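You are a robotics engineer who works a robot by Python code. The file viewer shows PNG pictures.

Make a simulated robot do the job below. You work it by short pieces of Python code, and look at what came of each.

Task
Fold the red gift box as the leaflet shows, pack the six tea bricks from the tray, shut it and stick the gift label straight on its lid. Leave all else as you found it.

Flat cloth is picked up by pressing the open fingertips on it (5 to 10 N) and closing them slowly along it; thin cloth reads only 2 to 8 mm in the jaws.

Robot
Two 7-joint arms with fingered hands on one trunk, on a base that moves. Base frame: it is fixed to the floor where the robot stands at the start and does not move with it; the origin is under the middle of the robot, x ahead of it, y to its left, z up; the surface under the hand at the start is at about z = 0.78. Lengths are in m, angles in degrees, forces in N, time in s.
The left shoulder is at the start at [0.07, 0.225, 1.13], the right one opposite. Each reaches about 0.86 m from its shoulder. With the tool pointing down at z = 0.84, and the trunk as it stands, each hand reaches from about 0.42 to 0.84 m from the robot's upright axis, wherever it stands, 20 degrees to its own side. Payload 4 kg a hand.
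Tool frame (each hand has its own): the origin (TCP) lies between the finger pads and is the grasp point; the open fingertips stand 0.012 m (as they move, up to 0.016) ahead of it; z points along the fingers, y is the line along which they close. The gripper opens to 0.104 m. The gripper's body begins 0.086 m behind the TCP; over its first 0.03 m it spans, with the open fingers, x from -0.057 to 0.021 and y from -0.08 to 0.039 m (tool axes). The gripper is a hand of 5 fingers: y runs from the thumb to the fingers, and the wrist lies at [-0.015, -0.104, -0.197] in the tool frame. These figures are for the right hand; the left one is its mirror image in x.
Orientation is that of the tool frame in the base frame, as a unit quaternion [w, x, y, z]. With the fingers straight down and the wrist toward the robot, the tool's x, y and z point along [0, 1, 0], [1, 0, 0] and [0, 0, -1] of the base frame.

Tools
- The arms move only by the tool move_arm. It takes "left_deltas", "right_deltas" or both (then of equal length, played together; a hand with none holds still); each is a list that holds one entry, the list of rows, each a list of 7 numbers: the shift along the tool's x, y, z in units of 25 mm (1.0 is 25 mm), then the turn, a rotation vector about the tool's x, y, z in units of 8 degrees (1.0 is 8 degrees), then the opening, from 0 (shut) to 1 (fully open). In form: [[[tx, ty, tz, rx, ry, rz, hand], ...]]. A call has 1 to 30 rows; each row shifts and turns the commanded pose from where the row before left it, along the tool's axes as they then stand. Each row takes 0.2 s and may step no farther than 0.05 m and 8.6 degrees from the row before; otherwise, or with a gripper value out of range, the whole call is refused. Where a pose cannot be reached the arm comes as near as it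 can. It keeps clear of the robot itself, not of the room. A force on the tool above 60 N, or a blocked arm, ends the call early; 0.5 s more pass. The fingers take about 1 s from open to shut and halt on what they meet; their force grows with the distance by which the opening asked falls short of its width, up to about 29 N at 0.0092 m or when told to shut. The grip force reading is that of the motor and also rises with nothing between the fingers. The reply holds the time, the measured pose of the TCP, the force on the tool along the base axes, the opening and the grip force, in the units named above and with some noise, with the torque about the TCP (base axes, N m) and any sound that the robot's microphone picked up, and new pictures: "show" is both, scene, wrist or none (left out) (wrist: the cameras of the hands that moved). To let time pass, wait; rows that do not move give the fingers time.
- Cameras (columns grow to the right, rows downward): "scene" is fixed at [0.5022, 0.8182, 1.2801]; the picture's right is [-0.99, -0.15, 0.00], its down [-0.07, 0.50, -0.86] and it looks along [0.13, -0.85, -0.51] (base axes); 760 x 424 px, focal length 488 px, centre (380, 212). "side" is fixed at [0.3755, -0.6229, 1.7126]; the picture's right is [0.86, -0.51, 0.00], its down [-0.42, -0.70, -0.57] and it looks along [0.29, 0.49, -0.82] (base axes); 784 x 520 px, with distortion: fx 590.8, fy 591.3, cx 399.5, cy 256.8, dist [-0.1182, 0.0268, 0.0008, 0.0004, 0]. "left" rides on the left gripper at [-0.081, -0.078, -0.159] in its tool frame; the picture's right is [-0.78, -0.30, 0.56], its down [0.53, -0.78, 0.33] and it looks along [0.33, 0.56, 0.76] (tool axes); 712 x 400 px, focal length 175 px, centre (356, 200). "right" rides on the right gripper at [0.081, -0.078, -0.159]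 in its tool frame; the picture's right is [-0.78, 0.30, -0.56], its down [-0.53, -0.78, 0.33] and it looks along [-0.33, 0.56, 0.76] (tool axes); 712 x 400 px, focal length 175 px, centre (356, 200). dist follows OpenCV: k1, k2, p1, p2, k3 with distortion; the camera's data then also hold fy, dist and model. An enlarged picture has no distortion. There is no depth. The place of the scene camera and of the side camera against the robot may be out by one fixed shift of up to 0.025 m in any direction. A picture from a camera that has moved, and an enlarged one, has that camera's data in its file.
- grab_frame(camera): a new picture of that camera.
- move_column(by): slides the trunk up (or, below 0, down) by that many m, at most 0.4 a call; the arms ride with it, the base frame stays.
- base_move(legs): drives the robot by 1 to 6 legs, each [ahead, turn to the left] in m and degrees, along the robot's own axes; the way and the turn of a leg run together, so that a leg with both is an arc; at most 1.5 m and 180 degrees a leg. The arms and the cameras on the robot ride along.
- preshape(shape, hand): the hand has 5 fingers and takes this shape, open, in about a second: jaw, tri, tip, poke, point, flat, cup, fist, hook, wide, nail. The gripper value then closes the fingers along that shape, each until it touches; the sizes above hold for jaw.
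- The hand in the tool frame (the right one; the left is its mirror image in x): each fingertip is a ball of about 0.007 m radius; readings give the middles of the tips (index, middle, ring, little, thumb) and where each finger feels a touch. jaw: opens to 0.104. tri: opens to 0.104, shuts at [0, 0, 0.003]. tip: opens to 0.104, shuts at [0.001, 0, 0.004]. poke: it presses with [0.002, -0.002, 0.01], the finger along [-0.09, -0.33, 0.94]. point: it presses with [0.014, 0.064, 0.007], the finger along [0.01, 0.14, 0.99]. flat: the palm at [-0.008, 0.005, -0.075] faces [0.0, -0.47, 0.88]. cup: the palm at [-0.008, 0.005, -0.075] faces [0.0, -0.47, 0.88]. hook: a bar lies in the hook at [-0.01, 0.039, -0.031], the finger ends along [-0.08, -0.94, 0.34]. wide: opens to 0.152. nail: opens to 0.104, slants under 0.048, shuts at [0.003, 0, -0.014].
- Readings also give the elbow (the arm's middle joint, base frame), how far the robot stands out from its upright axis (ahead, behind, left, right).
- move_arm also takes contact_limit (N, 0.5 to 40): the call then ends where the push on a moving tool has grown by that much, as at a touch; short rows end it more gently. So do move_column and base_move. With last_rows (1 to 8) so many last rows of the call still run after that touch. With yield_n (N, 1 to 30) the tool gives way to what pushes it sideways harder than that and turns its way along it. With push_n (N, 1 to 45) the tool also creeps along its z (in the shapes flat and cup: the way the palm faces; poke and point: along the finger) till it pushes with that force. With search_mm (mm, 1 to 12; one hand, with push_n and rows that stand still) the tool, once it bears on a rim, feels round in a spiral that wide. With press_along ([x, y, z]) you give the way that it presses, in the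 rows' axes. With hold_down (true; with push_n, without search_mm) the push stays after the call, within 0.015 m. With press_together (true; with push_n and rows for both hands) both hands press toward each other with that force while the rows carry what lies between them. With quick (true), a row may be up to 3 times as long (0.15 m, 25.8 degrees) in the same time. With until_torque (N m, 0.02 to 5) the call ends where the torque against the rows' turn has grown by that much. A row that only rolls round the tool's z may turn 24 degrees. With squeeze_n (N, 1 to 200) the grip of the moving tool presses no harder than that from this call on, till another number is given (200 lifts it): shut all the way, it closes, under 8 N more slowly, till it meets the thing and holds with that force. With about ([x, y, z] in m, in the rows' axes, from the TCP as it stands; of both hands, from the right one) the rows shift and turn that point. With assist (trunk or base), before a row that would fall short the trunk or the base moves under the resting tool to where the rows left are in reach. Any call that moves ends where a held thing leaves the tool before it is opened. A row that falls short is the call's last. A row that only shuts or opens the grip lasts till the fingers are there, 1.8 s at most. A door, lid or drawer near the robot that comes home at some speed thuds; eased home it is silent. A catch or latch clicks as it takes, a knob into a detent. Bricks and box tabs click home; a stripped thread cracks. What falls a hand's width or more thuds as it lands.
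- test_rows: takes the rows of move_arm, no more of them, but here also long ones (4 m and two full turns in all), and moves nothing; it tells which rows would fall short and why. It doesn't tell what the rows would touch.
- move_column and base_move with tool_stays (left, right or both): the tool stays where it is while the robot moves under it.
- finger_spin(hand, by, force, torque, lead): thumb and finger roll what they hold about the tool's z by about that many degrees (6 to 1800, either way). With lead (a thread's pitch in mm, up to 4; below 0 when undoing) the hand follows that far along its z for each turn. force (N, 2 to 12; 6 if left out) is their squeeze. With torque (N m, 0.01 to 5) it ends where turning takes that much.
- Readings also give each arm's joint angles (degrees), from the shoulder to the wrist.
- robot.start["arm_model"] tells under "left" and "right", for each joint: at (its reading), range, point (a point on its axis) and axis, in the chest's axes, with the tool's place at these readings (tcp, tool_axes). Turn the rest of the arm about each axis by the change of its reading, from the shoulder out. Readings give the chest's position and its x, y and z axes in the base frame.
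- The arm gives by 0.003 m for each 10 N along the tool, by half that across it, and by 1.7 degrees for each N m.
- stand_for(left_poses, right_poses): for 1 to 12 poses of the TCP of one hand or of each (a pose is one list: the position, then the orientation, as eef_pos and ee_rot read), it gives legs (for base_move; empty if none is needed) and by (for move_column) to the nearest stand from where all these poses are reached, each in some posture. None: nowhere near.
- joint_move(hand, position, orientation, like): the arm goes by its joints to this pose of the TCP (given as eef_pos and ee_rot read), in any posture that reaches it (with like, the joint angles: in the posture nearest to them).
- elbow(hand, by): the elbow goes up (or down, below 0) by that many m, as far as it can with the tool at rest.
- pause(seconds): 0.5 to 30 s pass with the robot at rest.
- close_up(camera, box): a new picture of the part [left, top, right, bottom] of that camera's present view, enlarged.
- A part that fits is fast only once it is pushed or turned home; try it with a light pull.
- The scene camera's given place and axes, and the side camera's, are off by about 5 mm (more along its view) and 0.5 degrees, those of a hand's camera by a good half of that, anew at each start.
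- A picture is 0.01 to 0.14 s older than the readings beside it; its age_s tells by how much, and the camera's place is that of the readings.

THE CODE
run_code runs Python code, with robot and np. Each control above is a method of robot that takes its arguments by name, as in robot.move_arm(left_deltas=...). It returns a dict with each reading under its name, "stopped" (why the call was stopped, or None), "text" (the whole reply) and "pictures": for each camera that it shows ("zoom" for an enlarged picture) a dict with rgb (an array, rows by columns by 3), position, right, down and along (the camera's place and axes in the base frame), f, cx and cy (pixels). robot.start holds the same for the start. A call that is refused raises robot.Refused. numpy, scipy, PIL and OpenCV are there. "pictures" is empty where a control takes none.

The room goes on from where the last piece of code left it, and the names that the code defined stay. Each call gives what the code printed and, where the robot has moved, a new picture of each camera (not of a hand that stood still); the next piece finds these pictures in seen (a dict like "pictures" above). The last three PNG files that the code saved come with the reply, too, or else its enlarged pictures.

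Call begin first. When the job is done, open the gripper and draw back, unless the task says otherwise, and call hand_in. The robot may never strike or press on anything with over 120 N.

Request:
begin()

```text
The code runs in /workdir/runs/start0.
t: 0.0
left_eef_pos: [0.531, 0.2525, 1.0669]
left_ee_rot: [-0.001, 0.707, 0.707, 0.0]
left_force: [-0.5, -0.3, 0.7]
left_torque: [-0.02, -0.01, -0.01]
left_opening: 0.1039
left_grip_force: 0.1
left_shape: jaw
left_fingertips: [[-0.0059, 0.0581, 0.0028], [0.0111, 0.0591, 0.004], [0.0281, 0.0606, 0.0004], [0.0431, 0.0571, -0.0183], [-0.0002, -0.0588, 0.0017]]
left_joint angles: [62.4, 39.3, -24.3, 113.8, 50.5, -115.1, 37.2]
left_elbow: [0.3073, 0.4286, 1.0259]
right_eef_pos: [0.611, -0.1542, 1.0775]
right_ee_rot: [0.0, 0.706, 0.708, 0.0]
right_force: [0.0, 0.2, -0.6]
right_torque: [0.04, 0.01, -0.02]
right_opening: 0.1037
right_grip_force: 0.1
right_shape: jaw
right_fingertips: [[0.0061, 0.0587, 0.0034], [-0.0105, 0.06, 0.004], [-0.0279, 0.0584, 0.0001], [-0.0429, 0.0568, -0.0189], [0.0005, -0.0586, 0.0018]]
right_joint angles: [80.8, 30.2, -50.2, 94.7, 51.5, -102.4, 46.0]
right_elbow: [0.3618, -0.3777, 1.0961]
trunk travel left (down, up): [-0.625, 0.315]
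robot x, y, heading: [-0.0016, -0.0031, 0.2]
stands out: [0.687, 0.27, 0.507, 0.458]
chest position: [-0.0, 0.0012, 1.1292]
chest axes: [[1.0, 0.0, -0.0002], [0.0, 1.0, 0.0], [0.0002, 0.0, 1.0]]
at 0 s; pictures: scene, right, left, side
```

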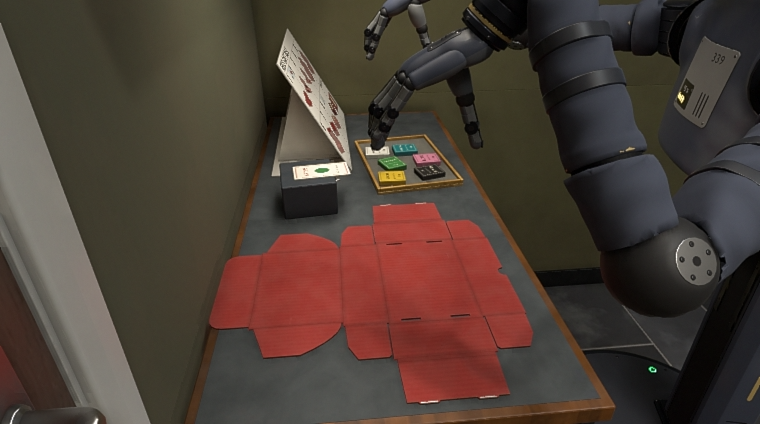

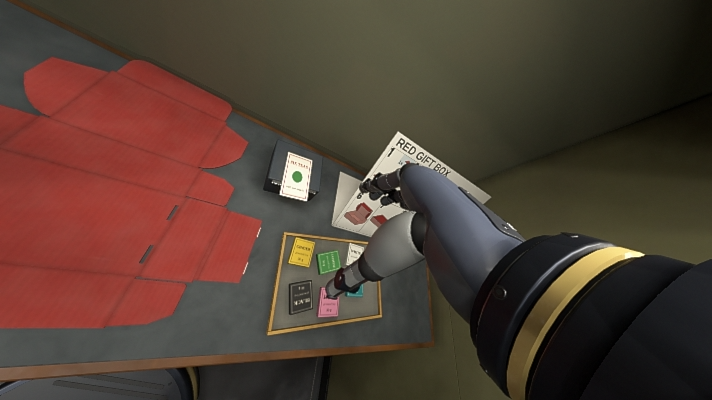

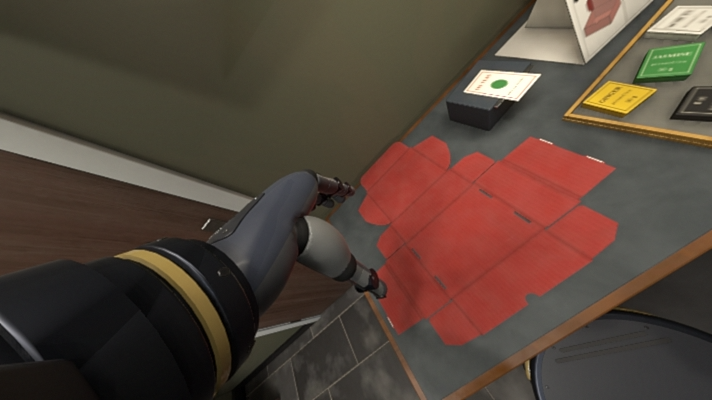

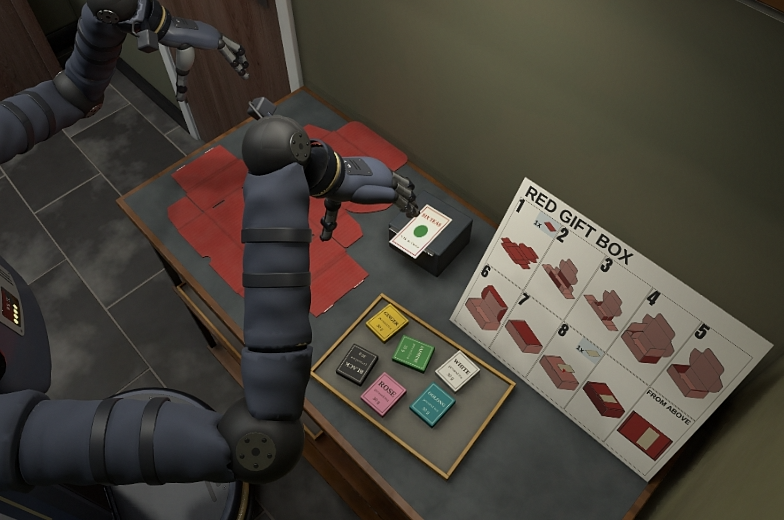

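```python
from PIL import Image
import time
print(robot.start.keys())
r=robot.close_up(camera="side", box=[440,170,784,490])
print(r['pictures']['zoom']['rgb'].shape)
Image.fromarray(r['pictures']['zoom']['rgb']).save('a.png')
r=robot.close_up(camera="side", box=[460,190,630,340])
Image.fromarray(r['pictures']['zoom']['rgb']).save('b.png')
r=robot.close_up(camera="side", box=[570,270,740,420])
Image.fromarray(r['pictures']['zoom']['rgb']).save('c.png')
print(robot.start['arm_model'])
```

```text
dict_keys(['stopped', 'text', 't', 'left_eef_pos', 'left_ee_rot', 'left_force', 'left_torque', 'left_opening', 'left_grip_force', 'left_shape', 'left_fingertips', 'left_joint angles', 'left_elbow', 'right_eef_pos', 'right_ee_rot', 'right_force', 'right_torque', 'right_opening', 'right_grip_force', 'right_shape', 'right_fingertips', 'right_joint angles', 'right_elbow', 'trunk travel left (down, up)', 'robot x, y, heading', 'stands out', 'chest position', 'chest axes', 'pictures', 'arm_model'])
(521, 784, 3)
{'left': {'at': [62.39, 39.31, -24.32, 113.82, 50.45, -115.14, 37.22], 'range': [[-66.0, 170.0], [-23.0, 147.0], [-147.0, 147.0], [2.0, 144.0], [-164.0, 164.0], [-115.0, 115.0], [-172.0, 172.0]], 'point': [[0.0698, 0.155, 0.0001], [0.0698, 0.225, 0.0001], [0.1377, 0.2877, -0.0354], [0.3091, 0.4276, -0.1044], [0.3588, 0.3823, -0.0288], [0.4264, 0.267, 0.1342], [0.4594, 0.267, 0.0902]], 'axis': [[0.0, -1.0, 0.0], [0.4632, 0.0, 0.8862], [-0.6857, -0.6335, 0.3584], [0.3208, -0.7051, -0.6324], [-0.3207, 0.5474, -0.773], [-0.4829, -0.7965, -0.3637], [-0.6014, -0.0002, 0.799]], 'slides': [False, False, False, False, False, False, False], 'tcp': [0.5307, 0.252, -0.0631], 'tool_axes': [[-0.0004, 1.0, 0.0], [1.0, 0.0004, -0.0006], [-0.0006, 0.0, -1.0]]}, 'right': {'at': [80.79, 30.21, -50.18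, 94.71, 51.48, -102.44, 46.03], 'range': [[-66.0, 170.0], [-23.0, 147.0], [-147.0, 147.0], [2.0, 144.0], [-164.0, 164.0], [-115.0, 115.0], [-172.0, 172.0]], 'point': [[0.0698, -0.155, 0.0001], [0.0698, -0.225, 0.0001], [0.1542, -0.2749, -0.0136], [0.361, -0.3778, -0.0341], [0.4196, -0.317, 0.0216], [0.5065, -0.1689, 0.1439], [0.5396, -0.1689, 0.0999]], 'axis': [[0.0, -1.0, 0.0], [-0.1598, 0.0, -0.9872], [0.8531, -0.5032, -0.1381], [-0.1954, -0.5535, 0.8096], [0.4121, 0.7028, 0.5799], [0.5746, -0.6944, 0.4332], [0.6017, -0.0004, -0.7987]], 'slides': [False, False, False, False, False, False, False], 'tcp': [0.6109, -0.154, -0.0534], 'tool_axes': [[0.0004, 1.0, -0.0002], [1.0, -0.0004, -0.0001], [-0.0001, -0.0002, -1.0]]}}
at 0 s; pictures: a.png, b.png, c.png
```

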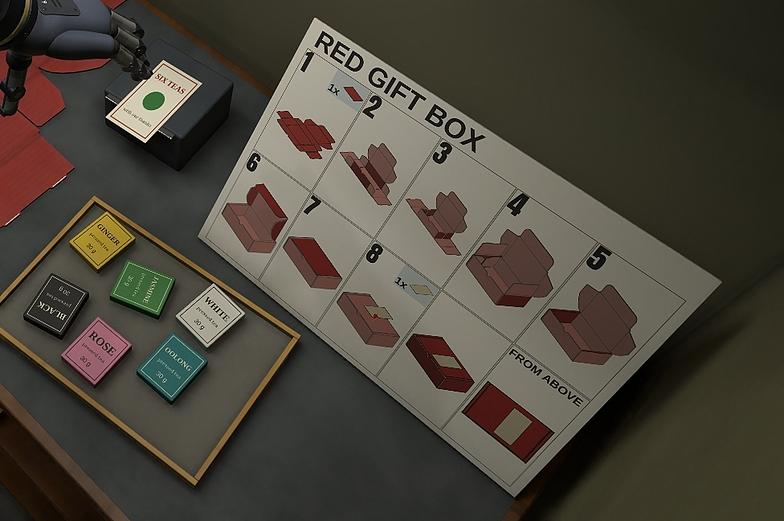

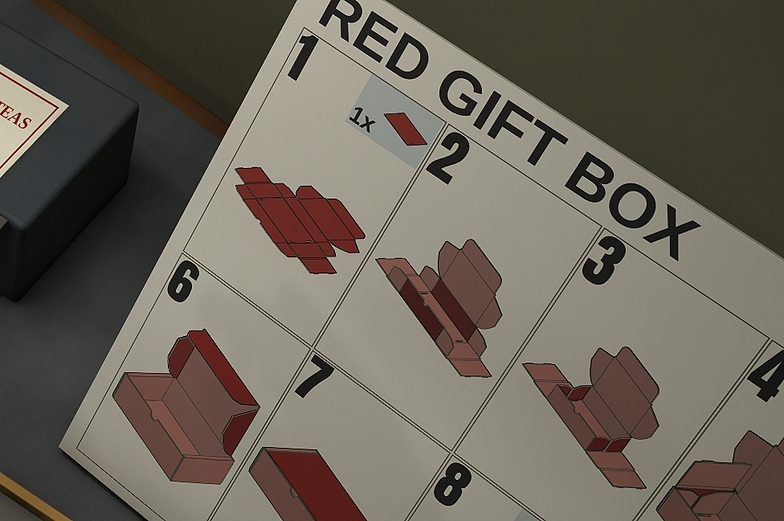

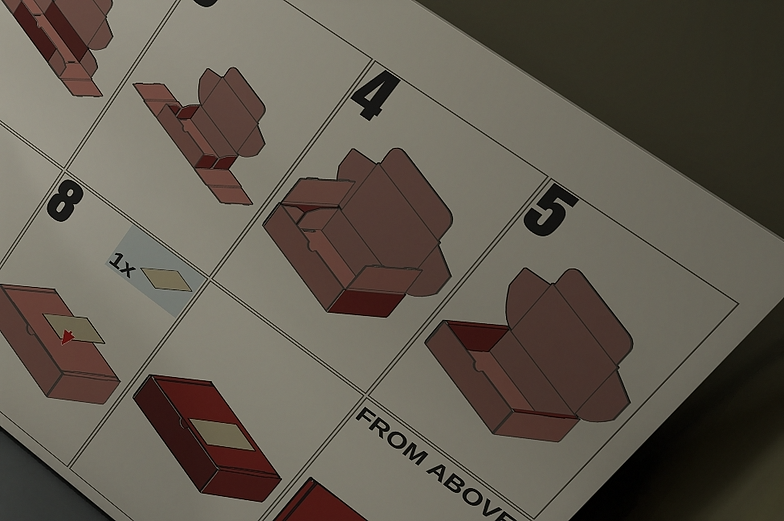

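```python
import cv2
def save(img,name): Image.fromarray(np.ascontiguousarray(img)).save(name)
def proj(p,P):
    P=np.atleast_2d(np.array(P,float)); d=P-np.array(p['position'])
    x=d@np.array(p['right']); y=d@np.array(p['down']); z=d@np.array(p['along'])
    xn,yn=x/z,y/z
    if 'dist' in p and p.get('dist') is not None:
        k1,k2,p1,p2,k3=p['dist']; r2=xn*xn+yn*yn
        rad=1+k1*r2+k2*r2*r2+k3*r2**3
        xn,yn=xn*rad+2*p1*xn*yn+p2*(r2+2*xn*xn), yn*rad+p1*(r2+2*yn*yn)+2*p2*xn*yn
    return np.stack([p['cx']+p['f']*xn,p['cy']+p.get('fy',p['f'])*yn],-1)
def ray(p,uv):
    u,v=uv
    xn=(u-p['cx'])/p['f']; yn=(v-p['cy'])/p.get('fy',p['f'])
    if 'dist' in p and p.get('dist') is not None:
        K=np.array([[p['f'],0,p['cx']],[0,p.get('fy',p['f']),p['cy']],[0,0,1]])
        xn,yn=cv2.undistortPoints(np.array([[[u,v]]],float),K,np.array(p['dist'],float))[0,0]
    d=xn*np.array(p['right'])+yn*np.array(p['down'])+np.array(p['along'])
    return np.array(p['position']),d/np.linalg.norm(d)
def onz(p,uv,z):
    o,d=ray(p,uv); return o+d*(z-o[2])/d[2]
def tri(*obs):
    A=np.zeros((3,3));b=np.zeros(3)
    rs=[ray(p,uv) for p,uv in obs]
    for o,d in rs:
        M=np.eye(3)-np.outer(d,d);A+=M;b+=M@o
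    X=np.linalg.solve(A,b)
    return X,[float(np.linalg.norm(np.cross(X-o,d))) for o,d in rs]
S0=robot.start['pictures']
for k in S0: print(k,{a:b for a,b in S0[k].items() if a!='rgb'})
# leaflet mosaic
corn=[(526,178),(773,344),(648,481),(450,320)]
dirs=[ray(S0['side'],c) for c in corn]
zs=[]
for bx in [[440,170,570,257],[440,240,570,327],[440,300,570,387],[540,200,670,287],[540,270,670,357],[540,340,670,427],[540,405,670,492],[654,270,784,357],[654,340,784,427],[654,400,784,487]]:
    zs.append(robot.close_up(camera='side',box=bx)['pictures']['zoom'])
print({a:b for a,b in zs[0].items() if a!='rgb'})
W,H=2000,1300
p0=zs[4]
src=np.float32([proj(p0,o+d)[0] for o,d in dirs])
Hm=cv2.getPerspectiveTransform(np.float32([[0,0],[W,0],[W,H],[0,H]]),src)
gx,gy=np.meshgrid(np.arange(W),np.arange(H))
q=Hm@np.stack([gx.ravel(),gy.ravel(),np.ones(W*H)]); q=q[:2]/q[2]
D=((q[0]-p0['cx'])/p0['f'])[:,None]*np.array(p0['right'])+((q[1]-p0['cy'])/p0.get('fy',p0['f']))[:,None]*np.array(p0['down'])+np.array(p0['along'])
out=np.zeros((H,W,3),np.uint8)
for z in zs:
    uv=proj(z,np.array(z['position'])+D).astype(np.float32).reshape(H,W,2)
    h,w=z['rgb'].shape[:2]
    m=(uv[...,0]>1)&(uv[...,0]<w-2)&(uv[...,1]>1)&(uv[...,1]<h-2)
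    im=cv2.remap(z['rgb'],uv[...,0],uv[...,1],cv2.INTER_CUBIC)
    out[m]=im[m]
out=np.clip(out*1.7,0,255).astype(np.uint8)
save(out[:,:1250],'a.png'); save(out[:,750:],'b.png')
```

```text
scene {'position': array([0.5022, 0.8182, 1.2801]), 'right': array([-0.9893, -0.1461,  0.    ]), 'down': array([-0.074 ,  0.5008, -0.8624]), 'along': array([ 0.126 , -0.8531, -0.5062]), 'f': 488.0, 'cx': 380.0, 'cy': 212.0, 'age_s': 0.121}
right {'position': array([ 0.5334, -0.0721,  1.235 ]), 'right': array([ 0.2955, -0.7764,  0.5568]), 'down': array([-0.7772, -0.5342, -0.3325]), 'along': array([ 0.5556, -0.3344, -0.7613]), 'f': 175.3, 'cx': 356.0, 'cy': 200.0, 'age_s': 0.099}
left {'position': array([0.4524, 0.1718, 1.2264]), 'right': array([-0.2955, -0.7766, -0.5563]), 'down': array([-0.7778,  0.5338, -0.332 ]), 'along': array([ 0.5548,  0.3345, -0.7617]), 'f': 175.3, 'cx': 356.0, 'cy': 200.0, 'age_s': 0.098}
side {'position': array([ 0.3755, -0.6229,  1.7126]), 'right': array([ 0.8574, -0.5146,  0.    ]), 'down': array([-0.4222, -0.7034, -0.5718]), 'along': array([ 0.2943,  0.4903, -0.8204]), 'f': 590.8, 'cx': 399.5, 'cy': 256.8, 'fy': 591.3, 'dist': array([-0.1182,  0.0268,  0.0008,  0.0004,  0.    ]), 'model': 'radial', 'age_s': 0.12}
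{'position': array([ 0.3755, -0.6229,  1.7126]), 'right': array([ 0.8574, -0.5146,  0.    ]), 'down': array([-0.4222, -0.7034, -0.5718]), 'along': array([ 0.2943,  0.4903, -0.8204]), 'f': 3491.9, 'cx': -237.9, 'cy': 519.4, 'age_s': 0.12}
at 0 s; pictures: a.png, b.png
```

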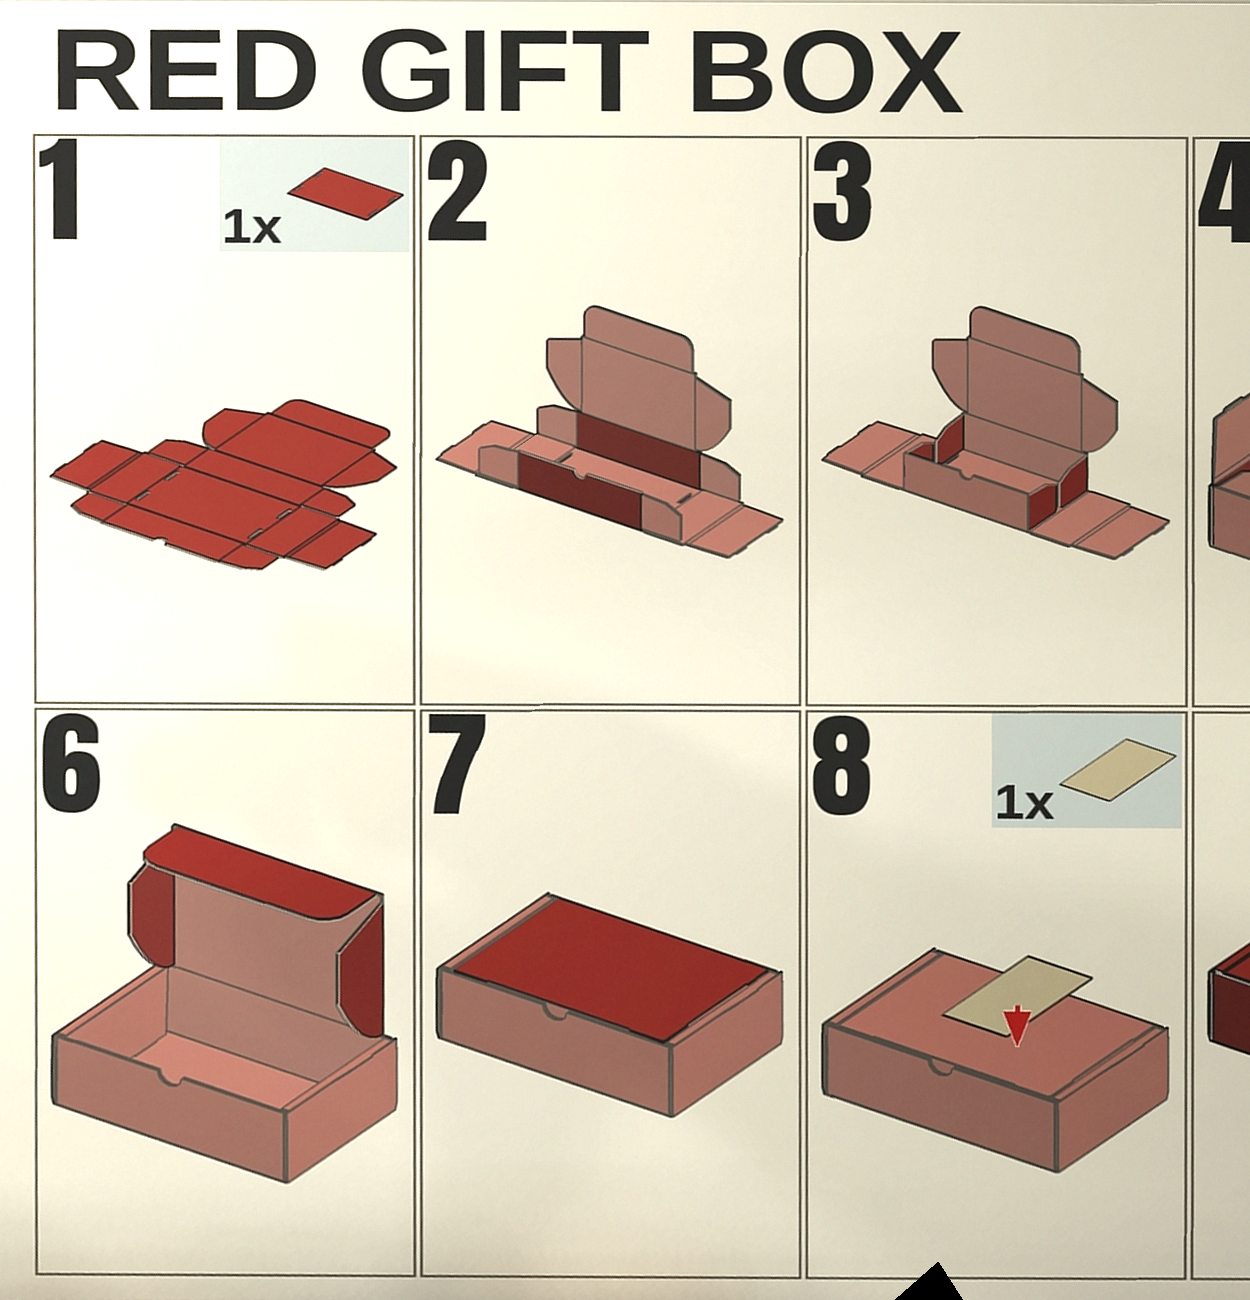

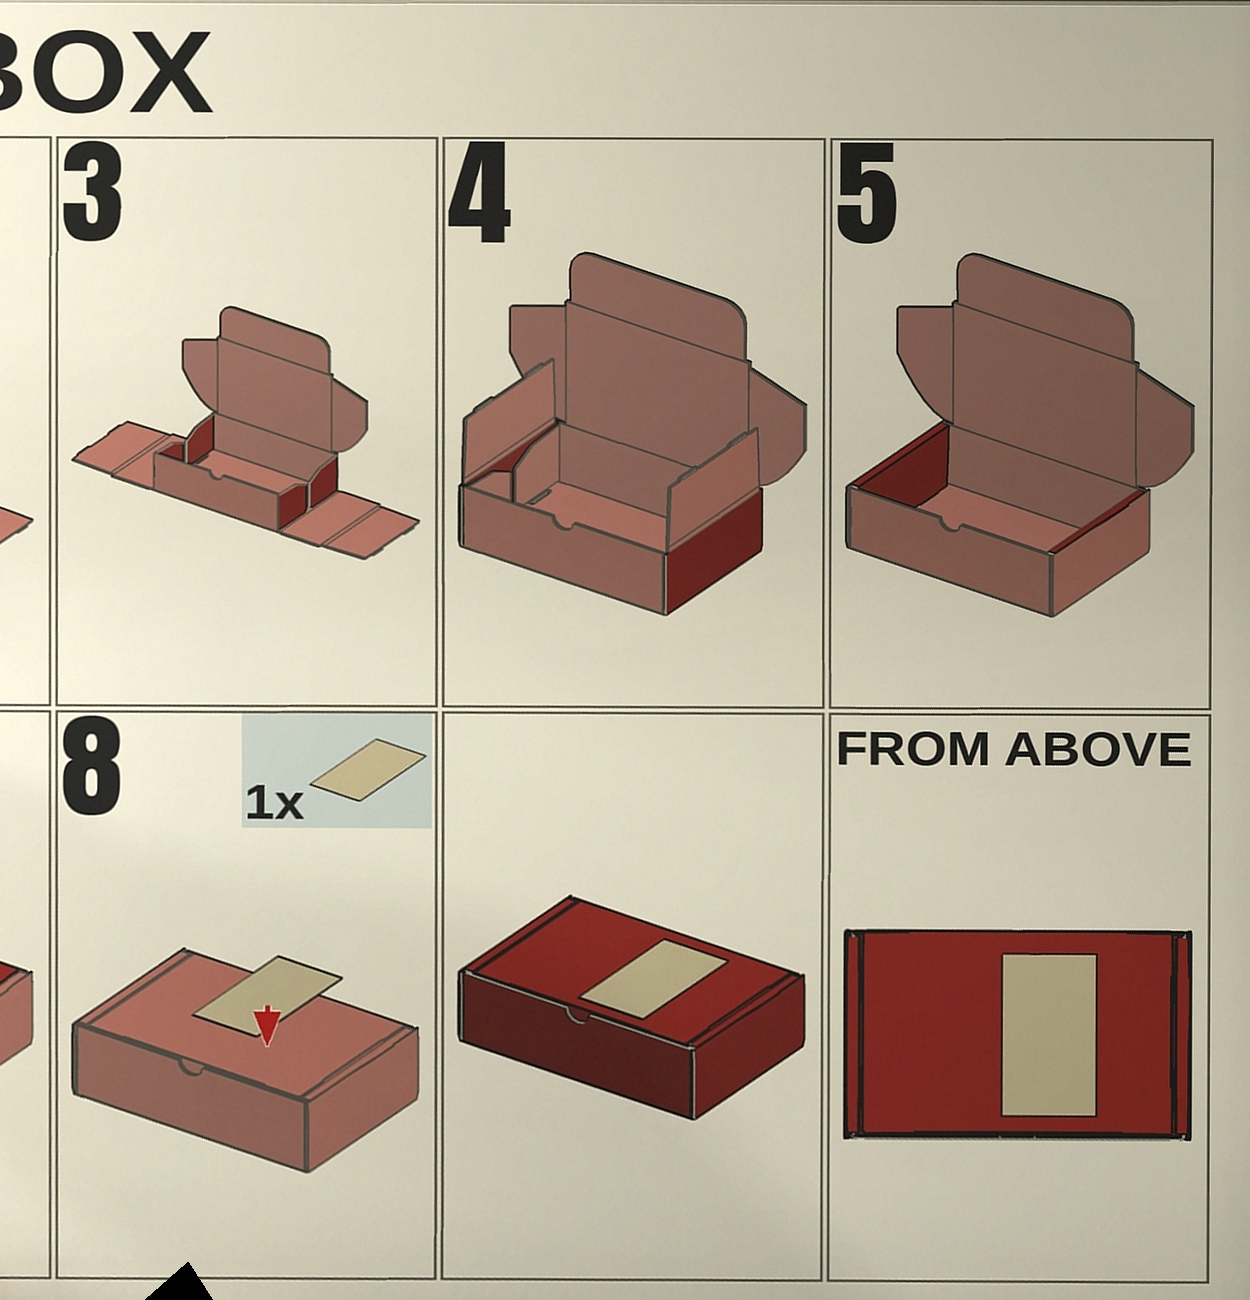

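```python
def ortho(ps,x0,x1,y0,y1,z,s=2000,grid=0.05,gain=1.0):
    # picture: up = +x, left = +y
    W=int((y1-y0)*s);H=int((x1-x0)*s)
    gx,gy=np.meshgrid(np.arange(W),np.arange(H))
    P=np.stack([x1-gy.ravel()/s,y1-gx.ravel()/s,np.full(W*H,z)],1)
    out=np.zeros((H,W,3),np.uint8)
    if isinstance(ps,dict): ps=[ps]
    for p in ps:
        uv=proj(p,P).astype(np.float32).reshape(H,W,2)
        h,w=p['rgb'].shape[:2]
        fr=((P-np.array(p['position']))@np.array(p['along'])>0).reshape(H,W)
        m=(uv[...,0]>1)&(uv[...,0]<w-2)&(uv[...,1]>1)&(uv[...,1]<h-2)&fr
        im=cv2.remap(p['rgb'],uv[...,0],uv[...,1],cv2.INTER_CUBIC)
        out[m]=im[m]
    out=np.clip(out*gain,0,255).astype(np.uint8)
    if grid:
        ov=out.copy()
        for x in np.arange(np.ceil(x0/grid)*grid,x1,grid):
            v=int(round((x1-x)*s)); cv2.line(ov,(0,v),(W,v),(0,255,255),1)
            cv2.putText(out,'%.2f'%x,(2,v-2),0,0.42,(255,255,0),1);cv2.putText(ov,'%.2f'%x,(2,v-2),0,0.42,(255,255,0),1)
        for y in np.arange(np.ceil(y0/grid)*grid,y1,grid):
            u=int(round((y1-y)*s)); cv2.line(ov,(u,0),(u,H),(0,255,255),1)
            cv2.putText(out,'%.2f'%y,(u+2,12),0,0.42,(255,255,0),1);cv2.putText(ov,'%.2f'%y,(u+2,12),0,0.42,(255,255,0),1)
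        out=cv2.addWeighted(out,0.75,ov,0.25,0)
    return out
def zoom(cam,box): return robot.close_up(camera=cam,box=[int(b) for b in box])['pictures']['zoom']
zsn=[zoom('scene',b) for b in [[200,190,380,290],[360,190,540,290],[200,270,380,370],[360,260,540,360],[360,320,540,420]]]
save(ortho([S0['scene']]+zsn,0.30,0.90,-0.15,0.50,0.78,s=1800,gain=1.3),'a.png')
save(ortho([S0['side']],0.30,0.95,-0.7,0.50,0.78,s=1000,gain=1.5),'b.png')
save(ortho([S0['left']],0.30,0.90,-0.15,0.50,0.78,s=1200,gain=1.3),'c.png')
```

```text
at 0 s; pictures: a.png, b.png, c.png
```

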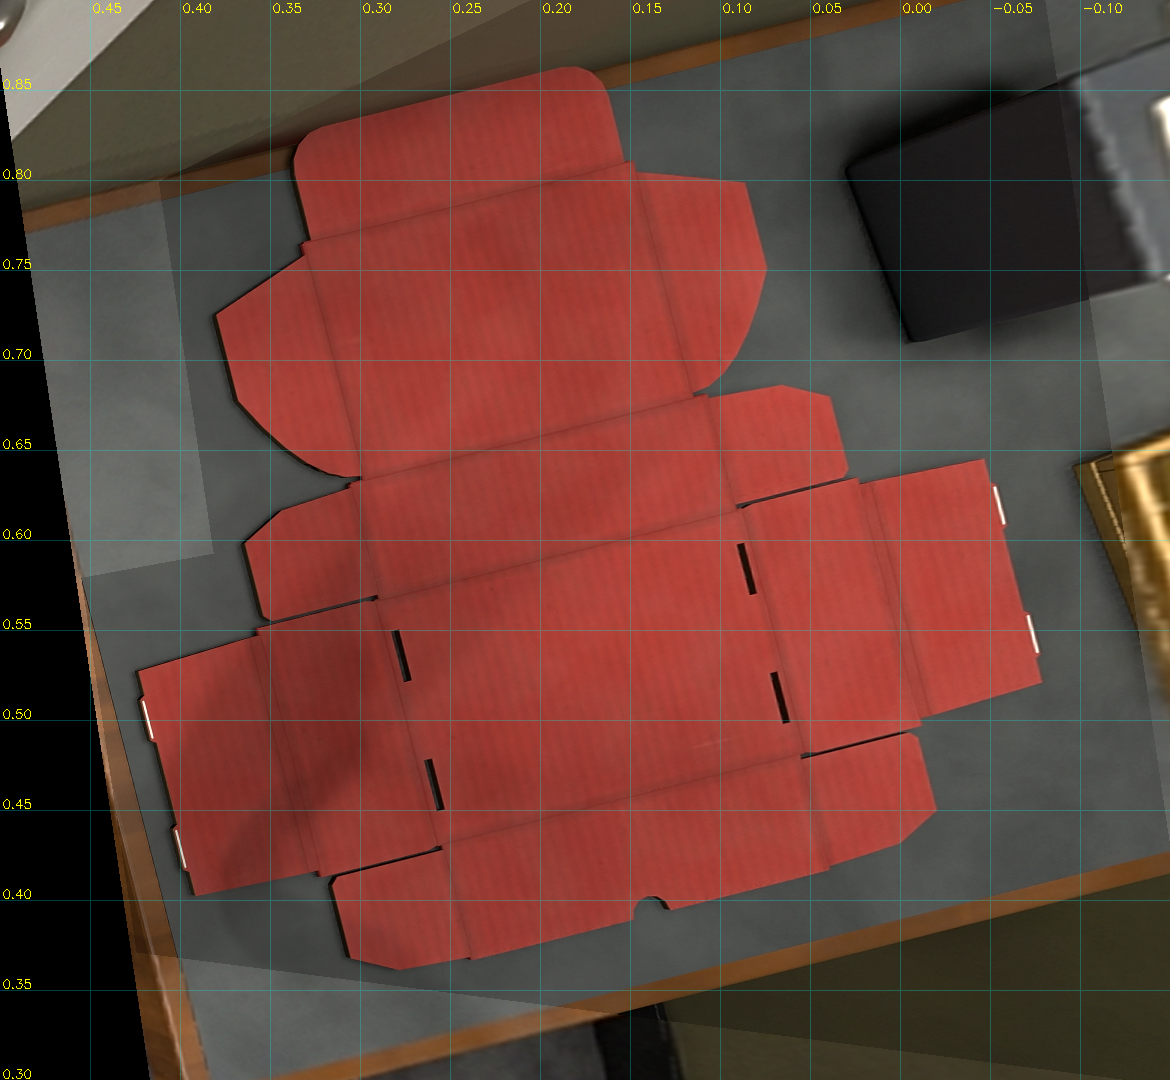

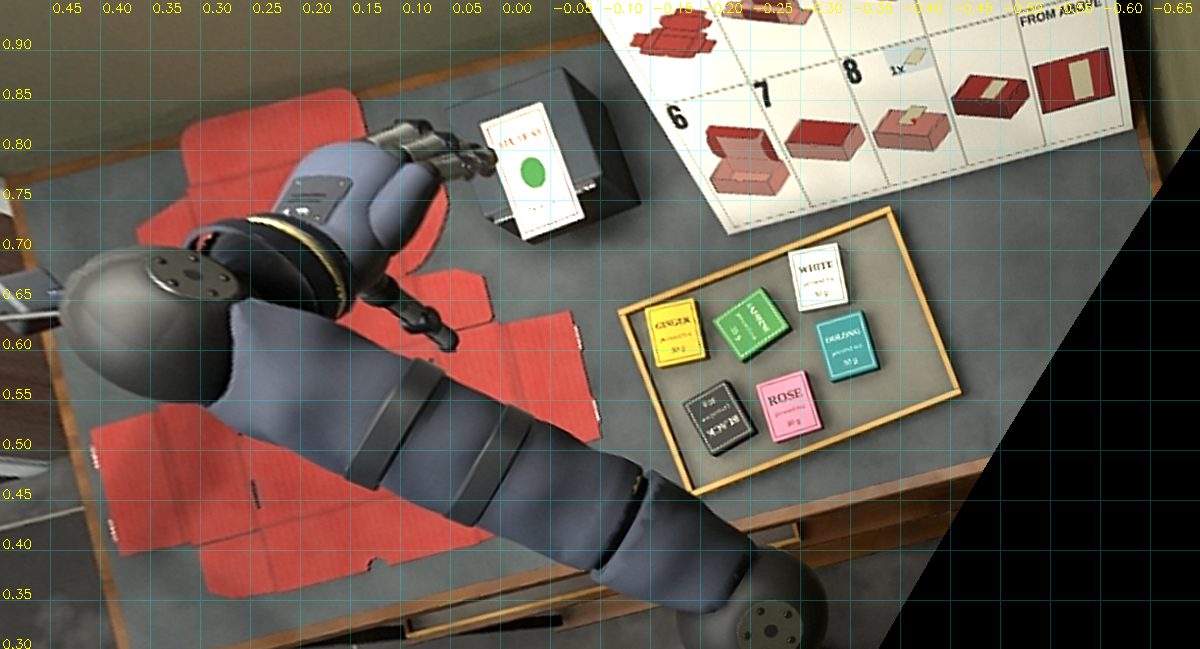

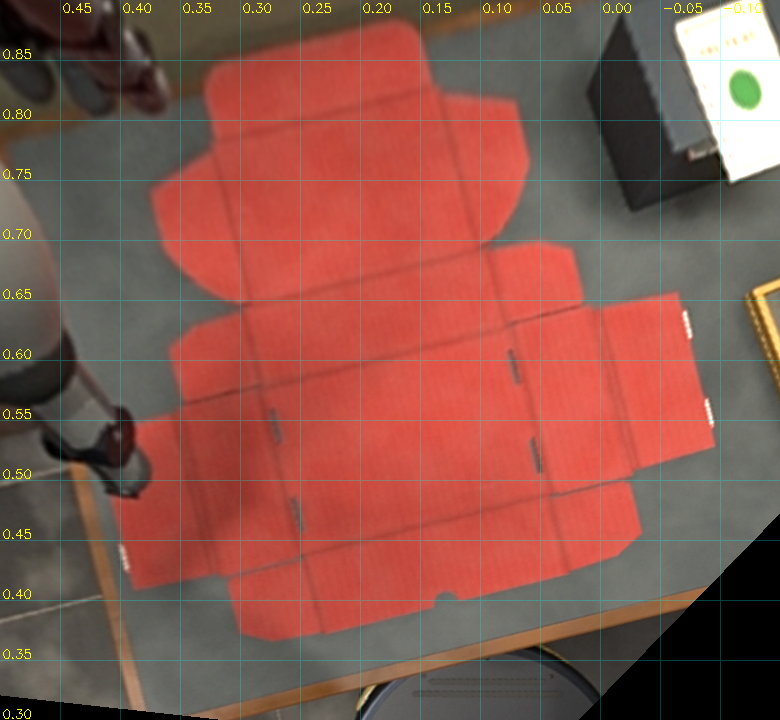

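```python
a=zoom('scene',[390,345,530,423]); b=zoom('scene',[200,290,400,400]); c=zoom('scene',[265,145,405,223]); d=zoom('left',[420,260,560,360])
save(np.vstack([a['rgb'],b['rgb']]),'a.png')
e=zoom('side',[370,185,490,285])
save(c['rgb'],'b.png'); save(np.clip(e['rgb']*1.4,0,255).astype(np.uint8),'c.png')
```

```text
at 0 s; pictures: a.png, b.png, c.png
```

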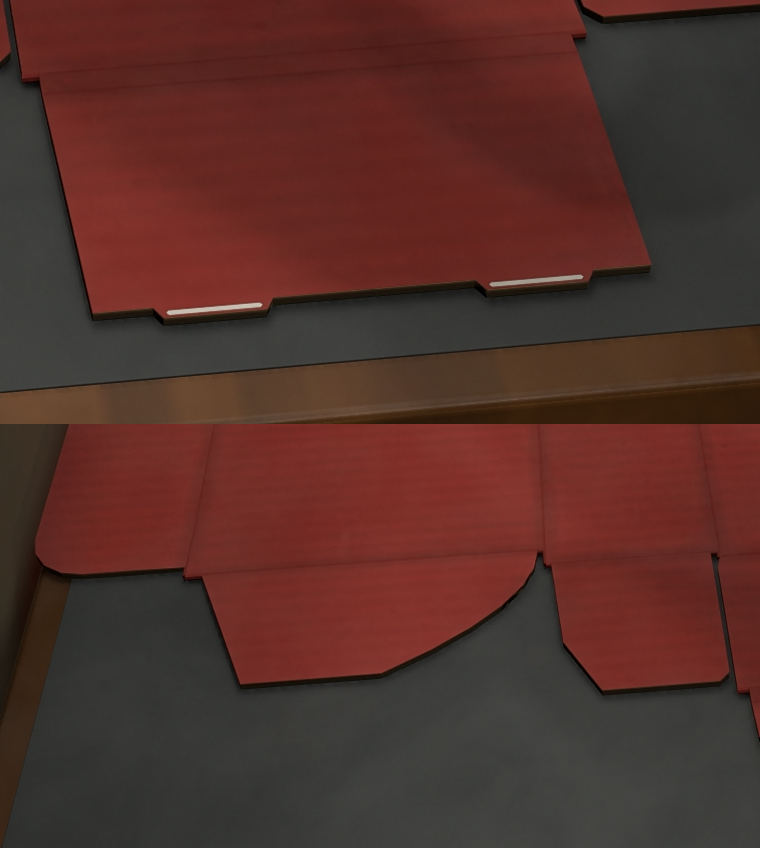

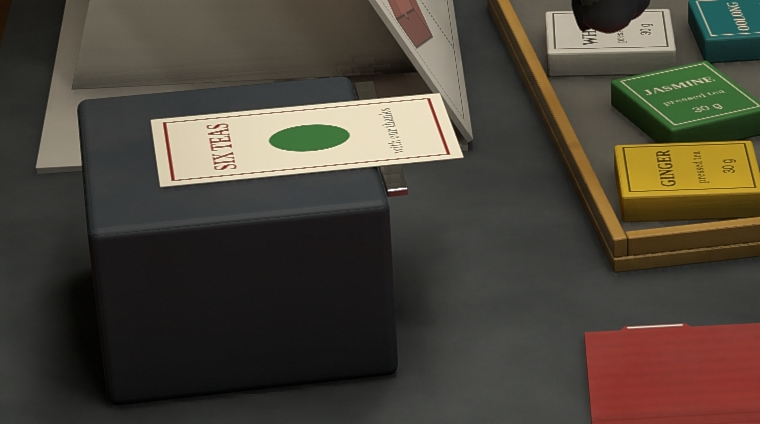

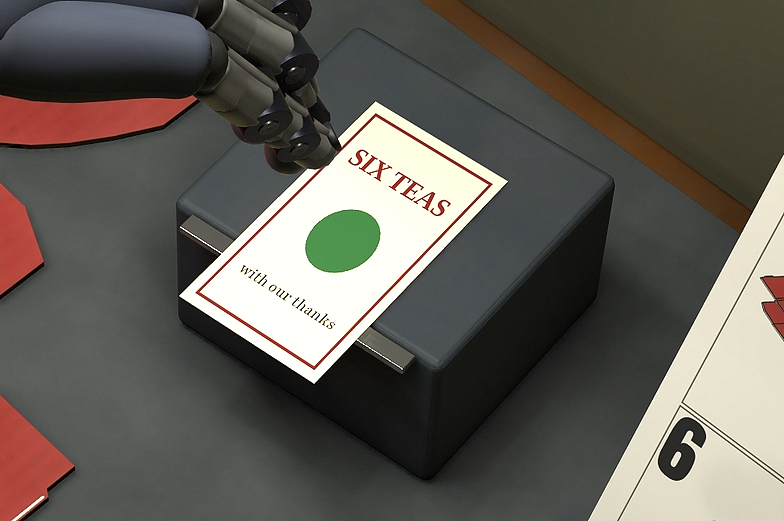

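```python
from scipy.spatial.transform import Rotation as Rot, Slerp
ST={'r':robot.start}
def q2R(q): return Rot.from_quat([q[1],q[2],q[3],q[0]]).as_matrix()
def R2q(R):
    q=Rot.from_matrix(R).as_quat(); return [float(q[3]),float(q[0]),float(q[1]),float(q[2])]
def Rx(a): return Rot.from_euler('x',a,degrees=True).as_matrix()
def Ry(a): return Rot.from_euler('y',a,degrees=True).as_matrix()
def Rz(a): return Rot.from_euler('z',a,degrees=True).as_matrix()
def A(*x): return np.array(x,float)
def upd(r):
    ST['r']=r; return r
def meas(h): r=ST['r']; return np.array(r[h+'_eef_pos'],float),q2R(r[h+'_ee_rot'])
CMD={h:meas(h) for h in ('left','right')}
GR={'left':1.0,'right':1.0}
np.set_printoptions(precision=4,suppress=True,linewidth=160)
r=upd(robot.preshape(shape='nail',hand='right')); print(r['text'])
r=upd(robot.preshape(shape='point',hand='left')); print(r['text'])
a=zoom('scene',[350,0,560,160]); b=zoom('side',[290,140,440,250]); c=zoom('right',[300,140,460,320])
save(np.clip(a['rgb']*1.6,0,255).astype(np.uint8),'a.png');save(np.clip(b['rgb']*1.6,0,255).astype(np.uint8),'b.png');save(c['rgb'],'c.png')
```

```text
t: 0.9
left_eef_pos: [0.531, 0.2525, 1.0669]
left_ee_rot: [-0.001, 0.707, 0.707, 0.0]
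left_force: [-0.1, -0.3, 0.1]
left_torque: [0.01, 0.0, -0.03]
left_opening: 0.1039
left_grip_force: 0.1
left_shape: jaw
left_fingertips: [[-0.0059, 0.0581, 0.0028], [0.0111, 0.0591, 0.004], [0.0281, 0.0606, 0.0004], [0.0431, 0.0571, -0.0183], [-0.0002, -0.0588, 0.0017]]
left_joint angles: [62.4, 39.3, -24.3, 113.8, 50.5, -115.1, 37.2]
left_elbow: [0.3073, 0.4286, 1.0259]
right_eef_pos: [0.6109, -0.1542, 1.0776]
right_ee_rot: [0.0, 0.706, 0.708, 0.0]
right_force: [0.7, 0.4, -0.5]
right_torque: [0.01, 0.02, 0.01]
right_opening: 0.1032
right_grip_force: 0.0
right_shape: nail
right_fingertips: [[-0.0004, 0.0579, 0.0029], [-0.009, -0.004, -0.0422], [-0.0251, -0.0066, -0.0495], [-0.0358, -0.0092, -0.0545], [0.0005, -0.0586, 0.0018]]
right_joint angles: [80.8, 30.2, -50.2, 94.7, 51.5, -102.5, 46.1]
right_elbow: [0.3618, -0.3777, 1.0961]
trunk travel left (down, up): [-0.625, 0.315]
robot x, y, heading: [-0.0016, -0.0031, 0.2]
stands out: [0.678, 0.27, 0.507, 0.458]
chest position: [-0.0, 0.0012, 1.1292]
chest axes: [[1.0, 0.0, -0.0002], [0.0, 1.0, 0.0], [0.0002, 0.0, 1.0]]
t: 2.5
left_eef_pos: [0.5309, 0.2525, 1.0669]
left_ee_rot: [-0.001, 0.707, 0.707, 0.0]
left_force: [0.1, -0.7, 0.7]
left_torque: [0.03, -0.01, 0.0]
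left_opening: 0.0
left_grip_force: 0.2
left_shape: point
left_fingertips: [[-0.0124, 0.0613, 0.0011], [0.01, -0.0078, -0.0518], [0.0249, -0.0101, -0.0587], [0.0375, -0.0111, -0.0617], [-0.0183, 0.0342, -0.0276]]
left_joint angles: [62.4, 39.3, -24.3, 113.8, 50.4, -115.2, 37.2]
left_elbow: [0.3073, 0.4286, 1.0259]
right_eef_pos: [0.6109, -0.1542, 1.0776]
right_ee_rot: [0.0, 0.706, 0.708, 0.0]
right_force: [0.3, 0.7, -0.5]
right_torque: [0.01, -0.01, -0.01]
right_opening: 0.1044
right_grip_force: 0.0
right_shape: nail
right_fingertips: [[-0.0002, 0.0577, 0.0022], [-0.0082, -0.0039, -0.0467], [-0.0254, -0.0068, -0.0551], [-0.036, -0.008, -0.0613], [0.0006, -0.06, 0.0016]]
right_joint angles: [80.8, 30.2, -50.2, 94.7, 51.5, -102.4, 46.0]
right_elbow: [0.3618, -0.3777, 1.0961]
trunk travel left (down, up): [-0.625, 0.315]
robot x, y, heading: [-0.0016, -0.0031, 0.2]
stands out: [0.679, 0.27, 0.507, 0.458]
chest position: [-0.0001, 0.0012, 1.1292]
chest axes: [[1.0, 0.0, -0.0001], [0.0, 1.0, 0.0], [0.0001, 0.0, 1.0]]
at 2 s; pictures: scene, left, side, a.png, b.png, c.png
```

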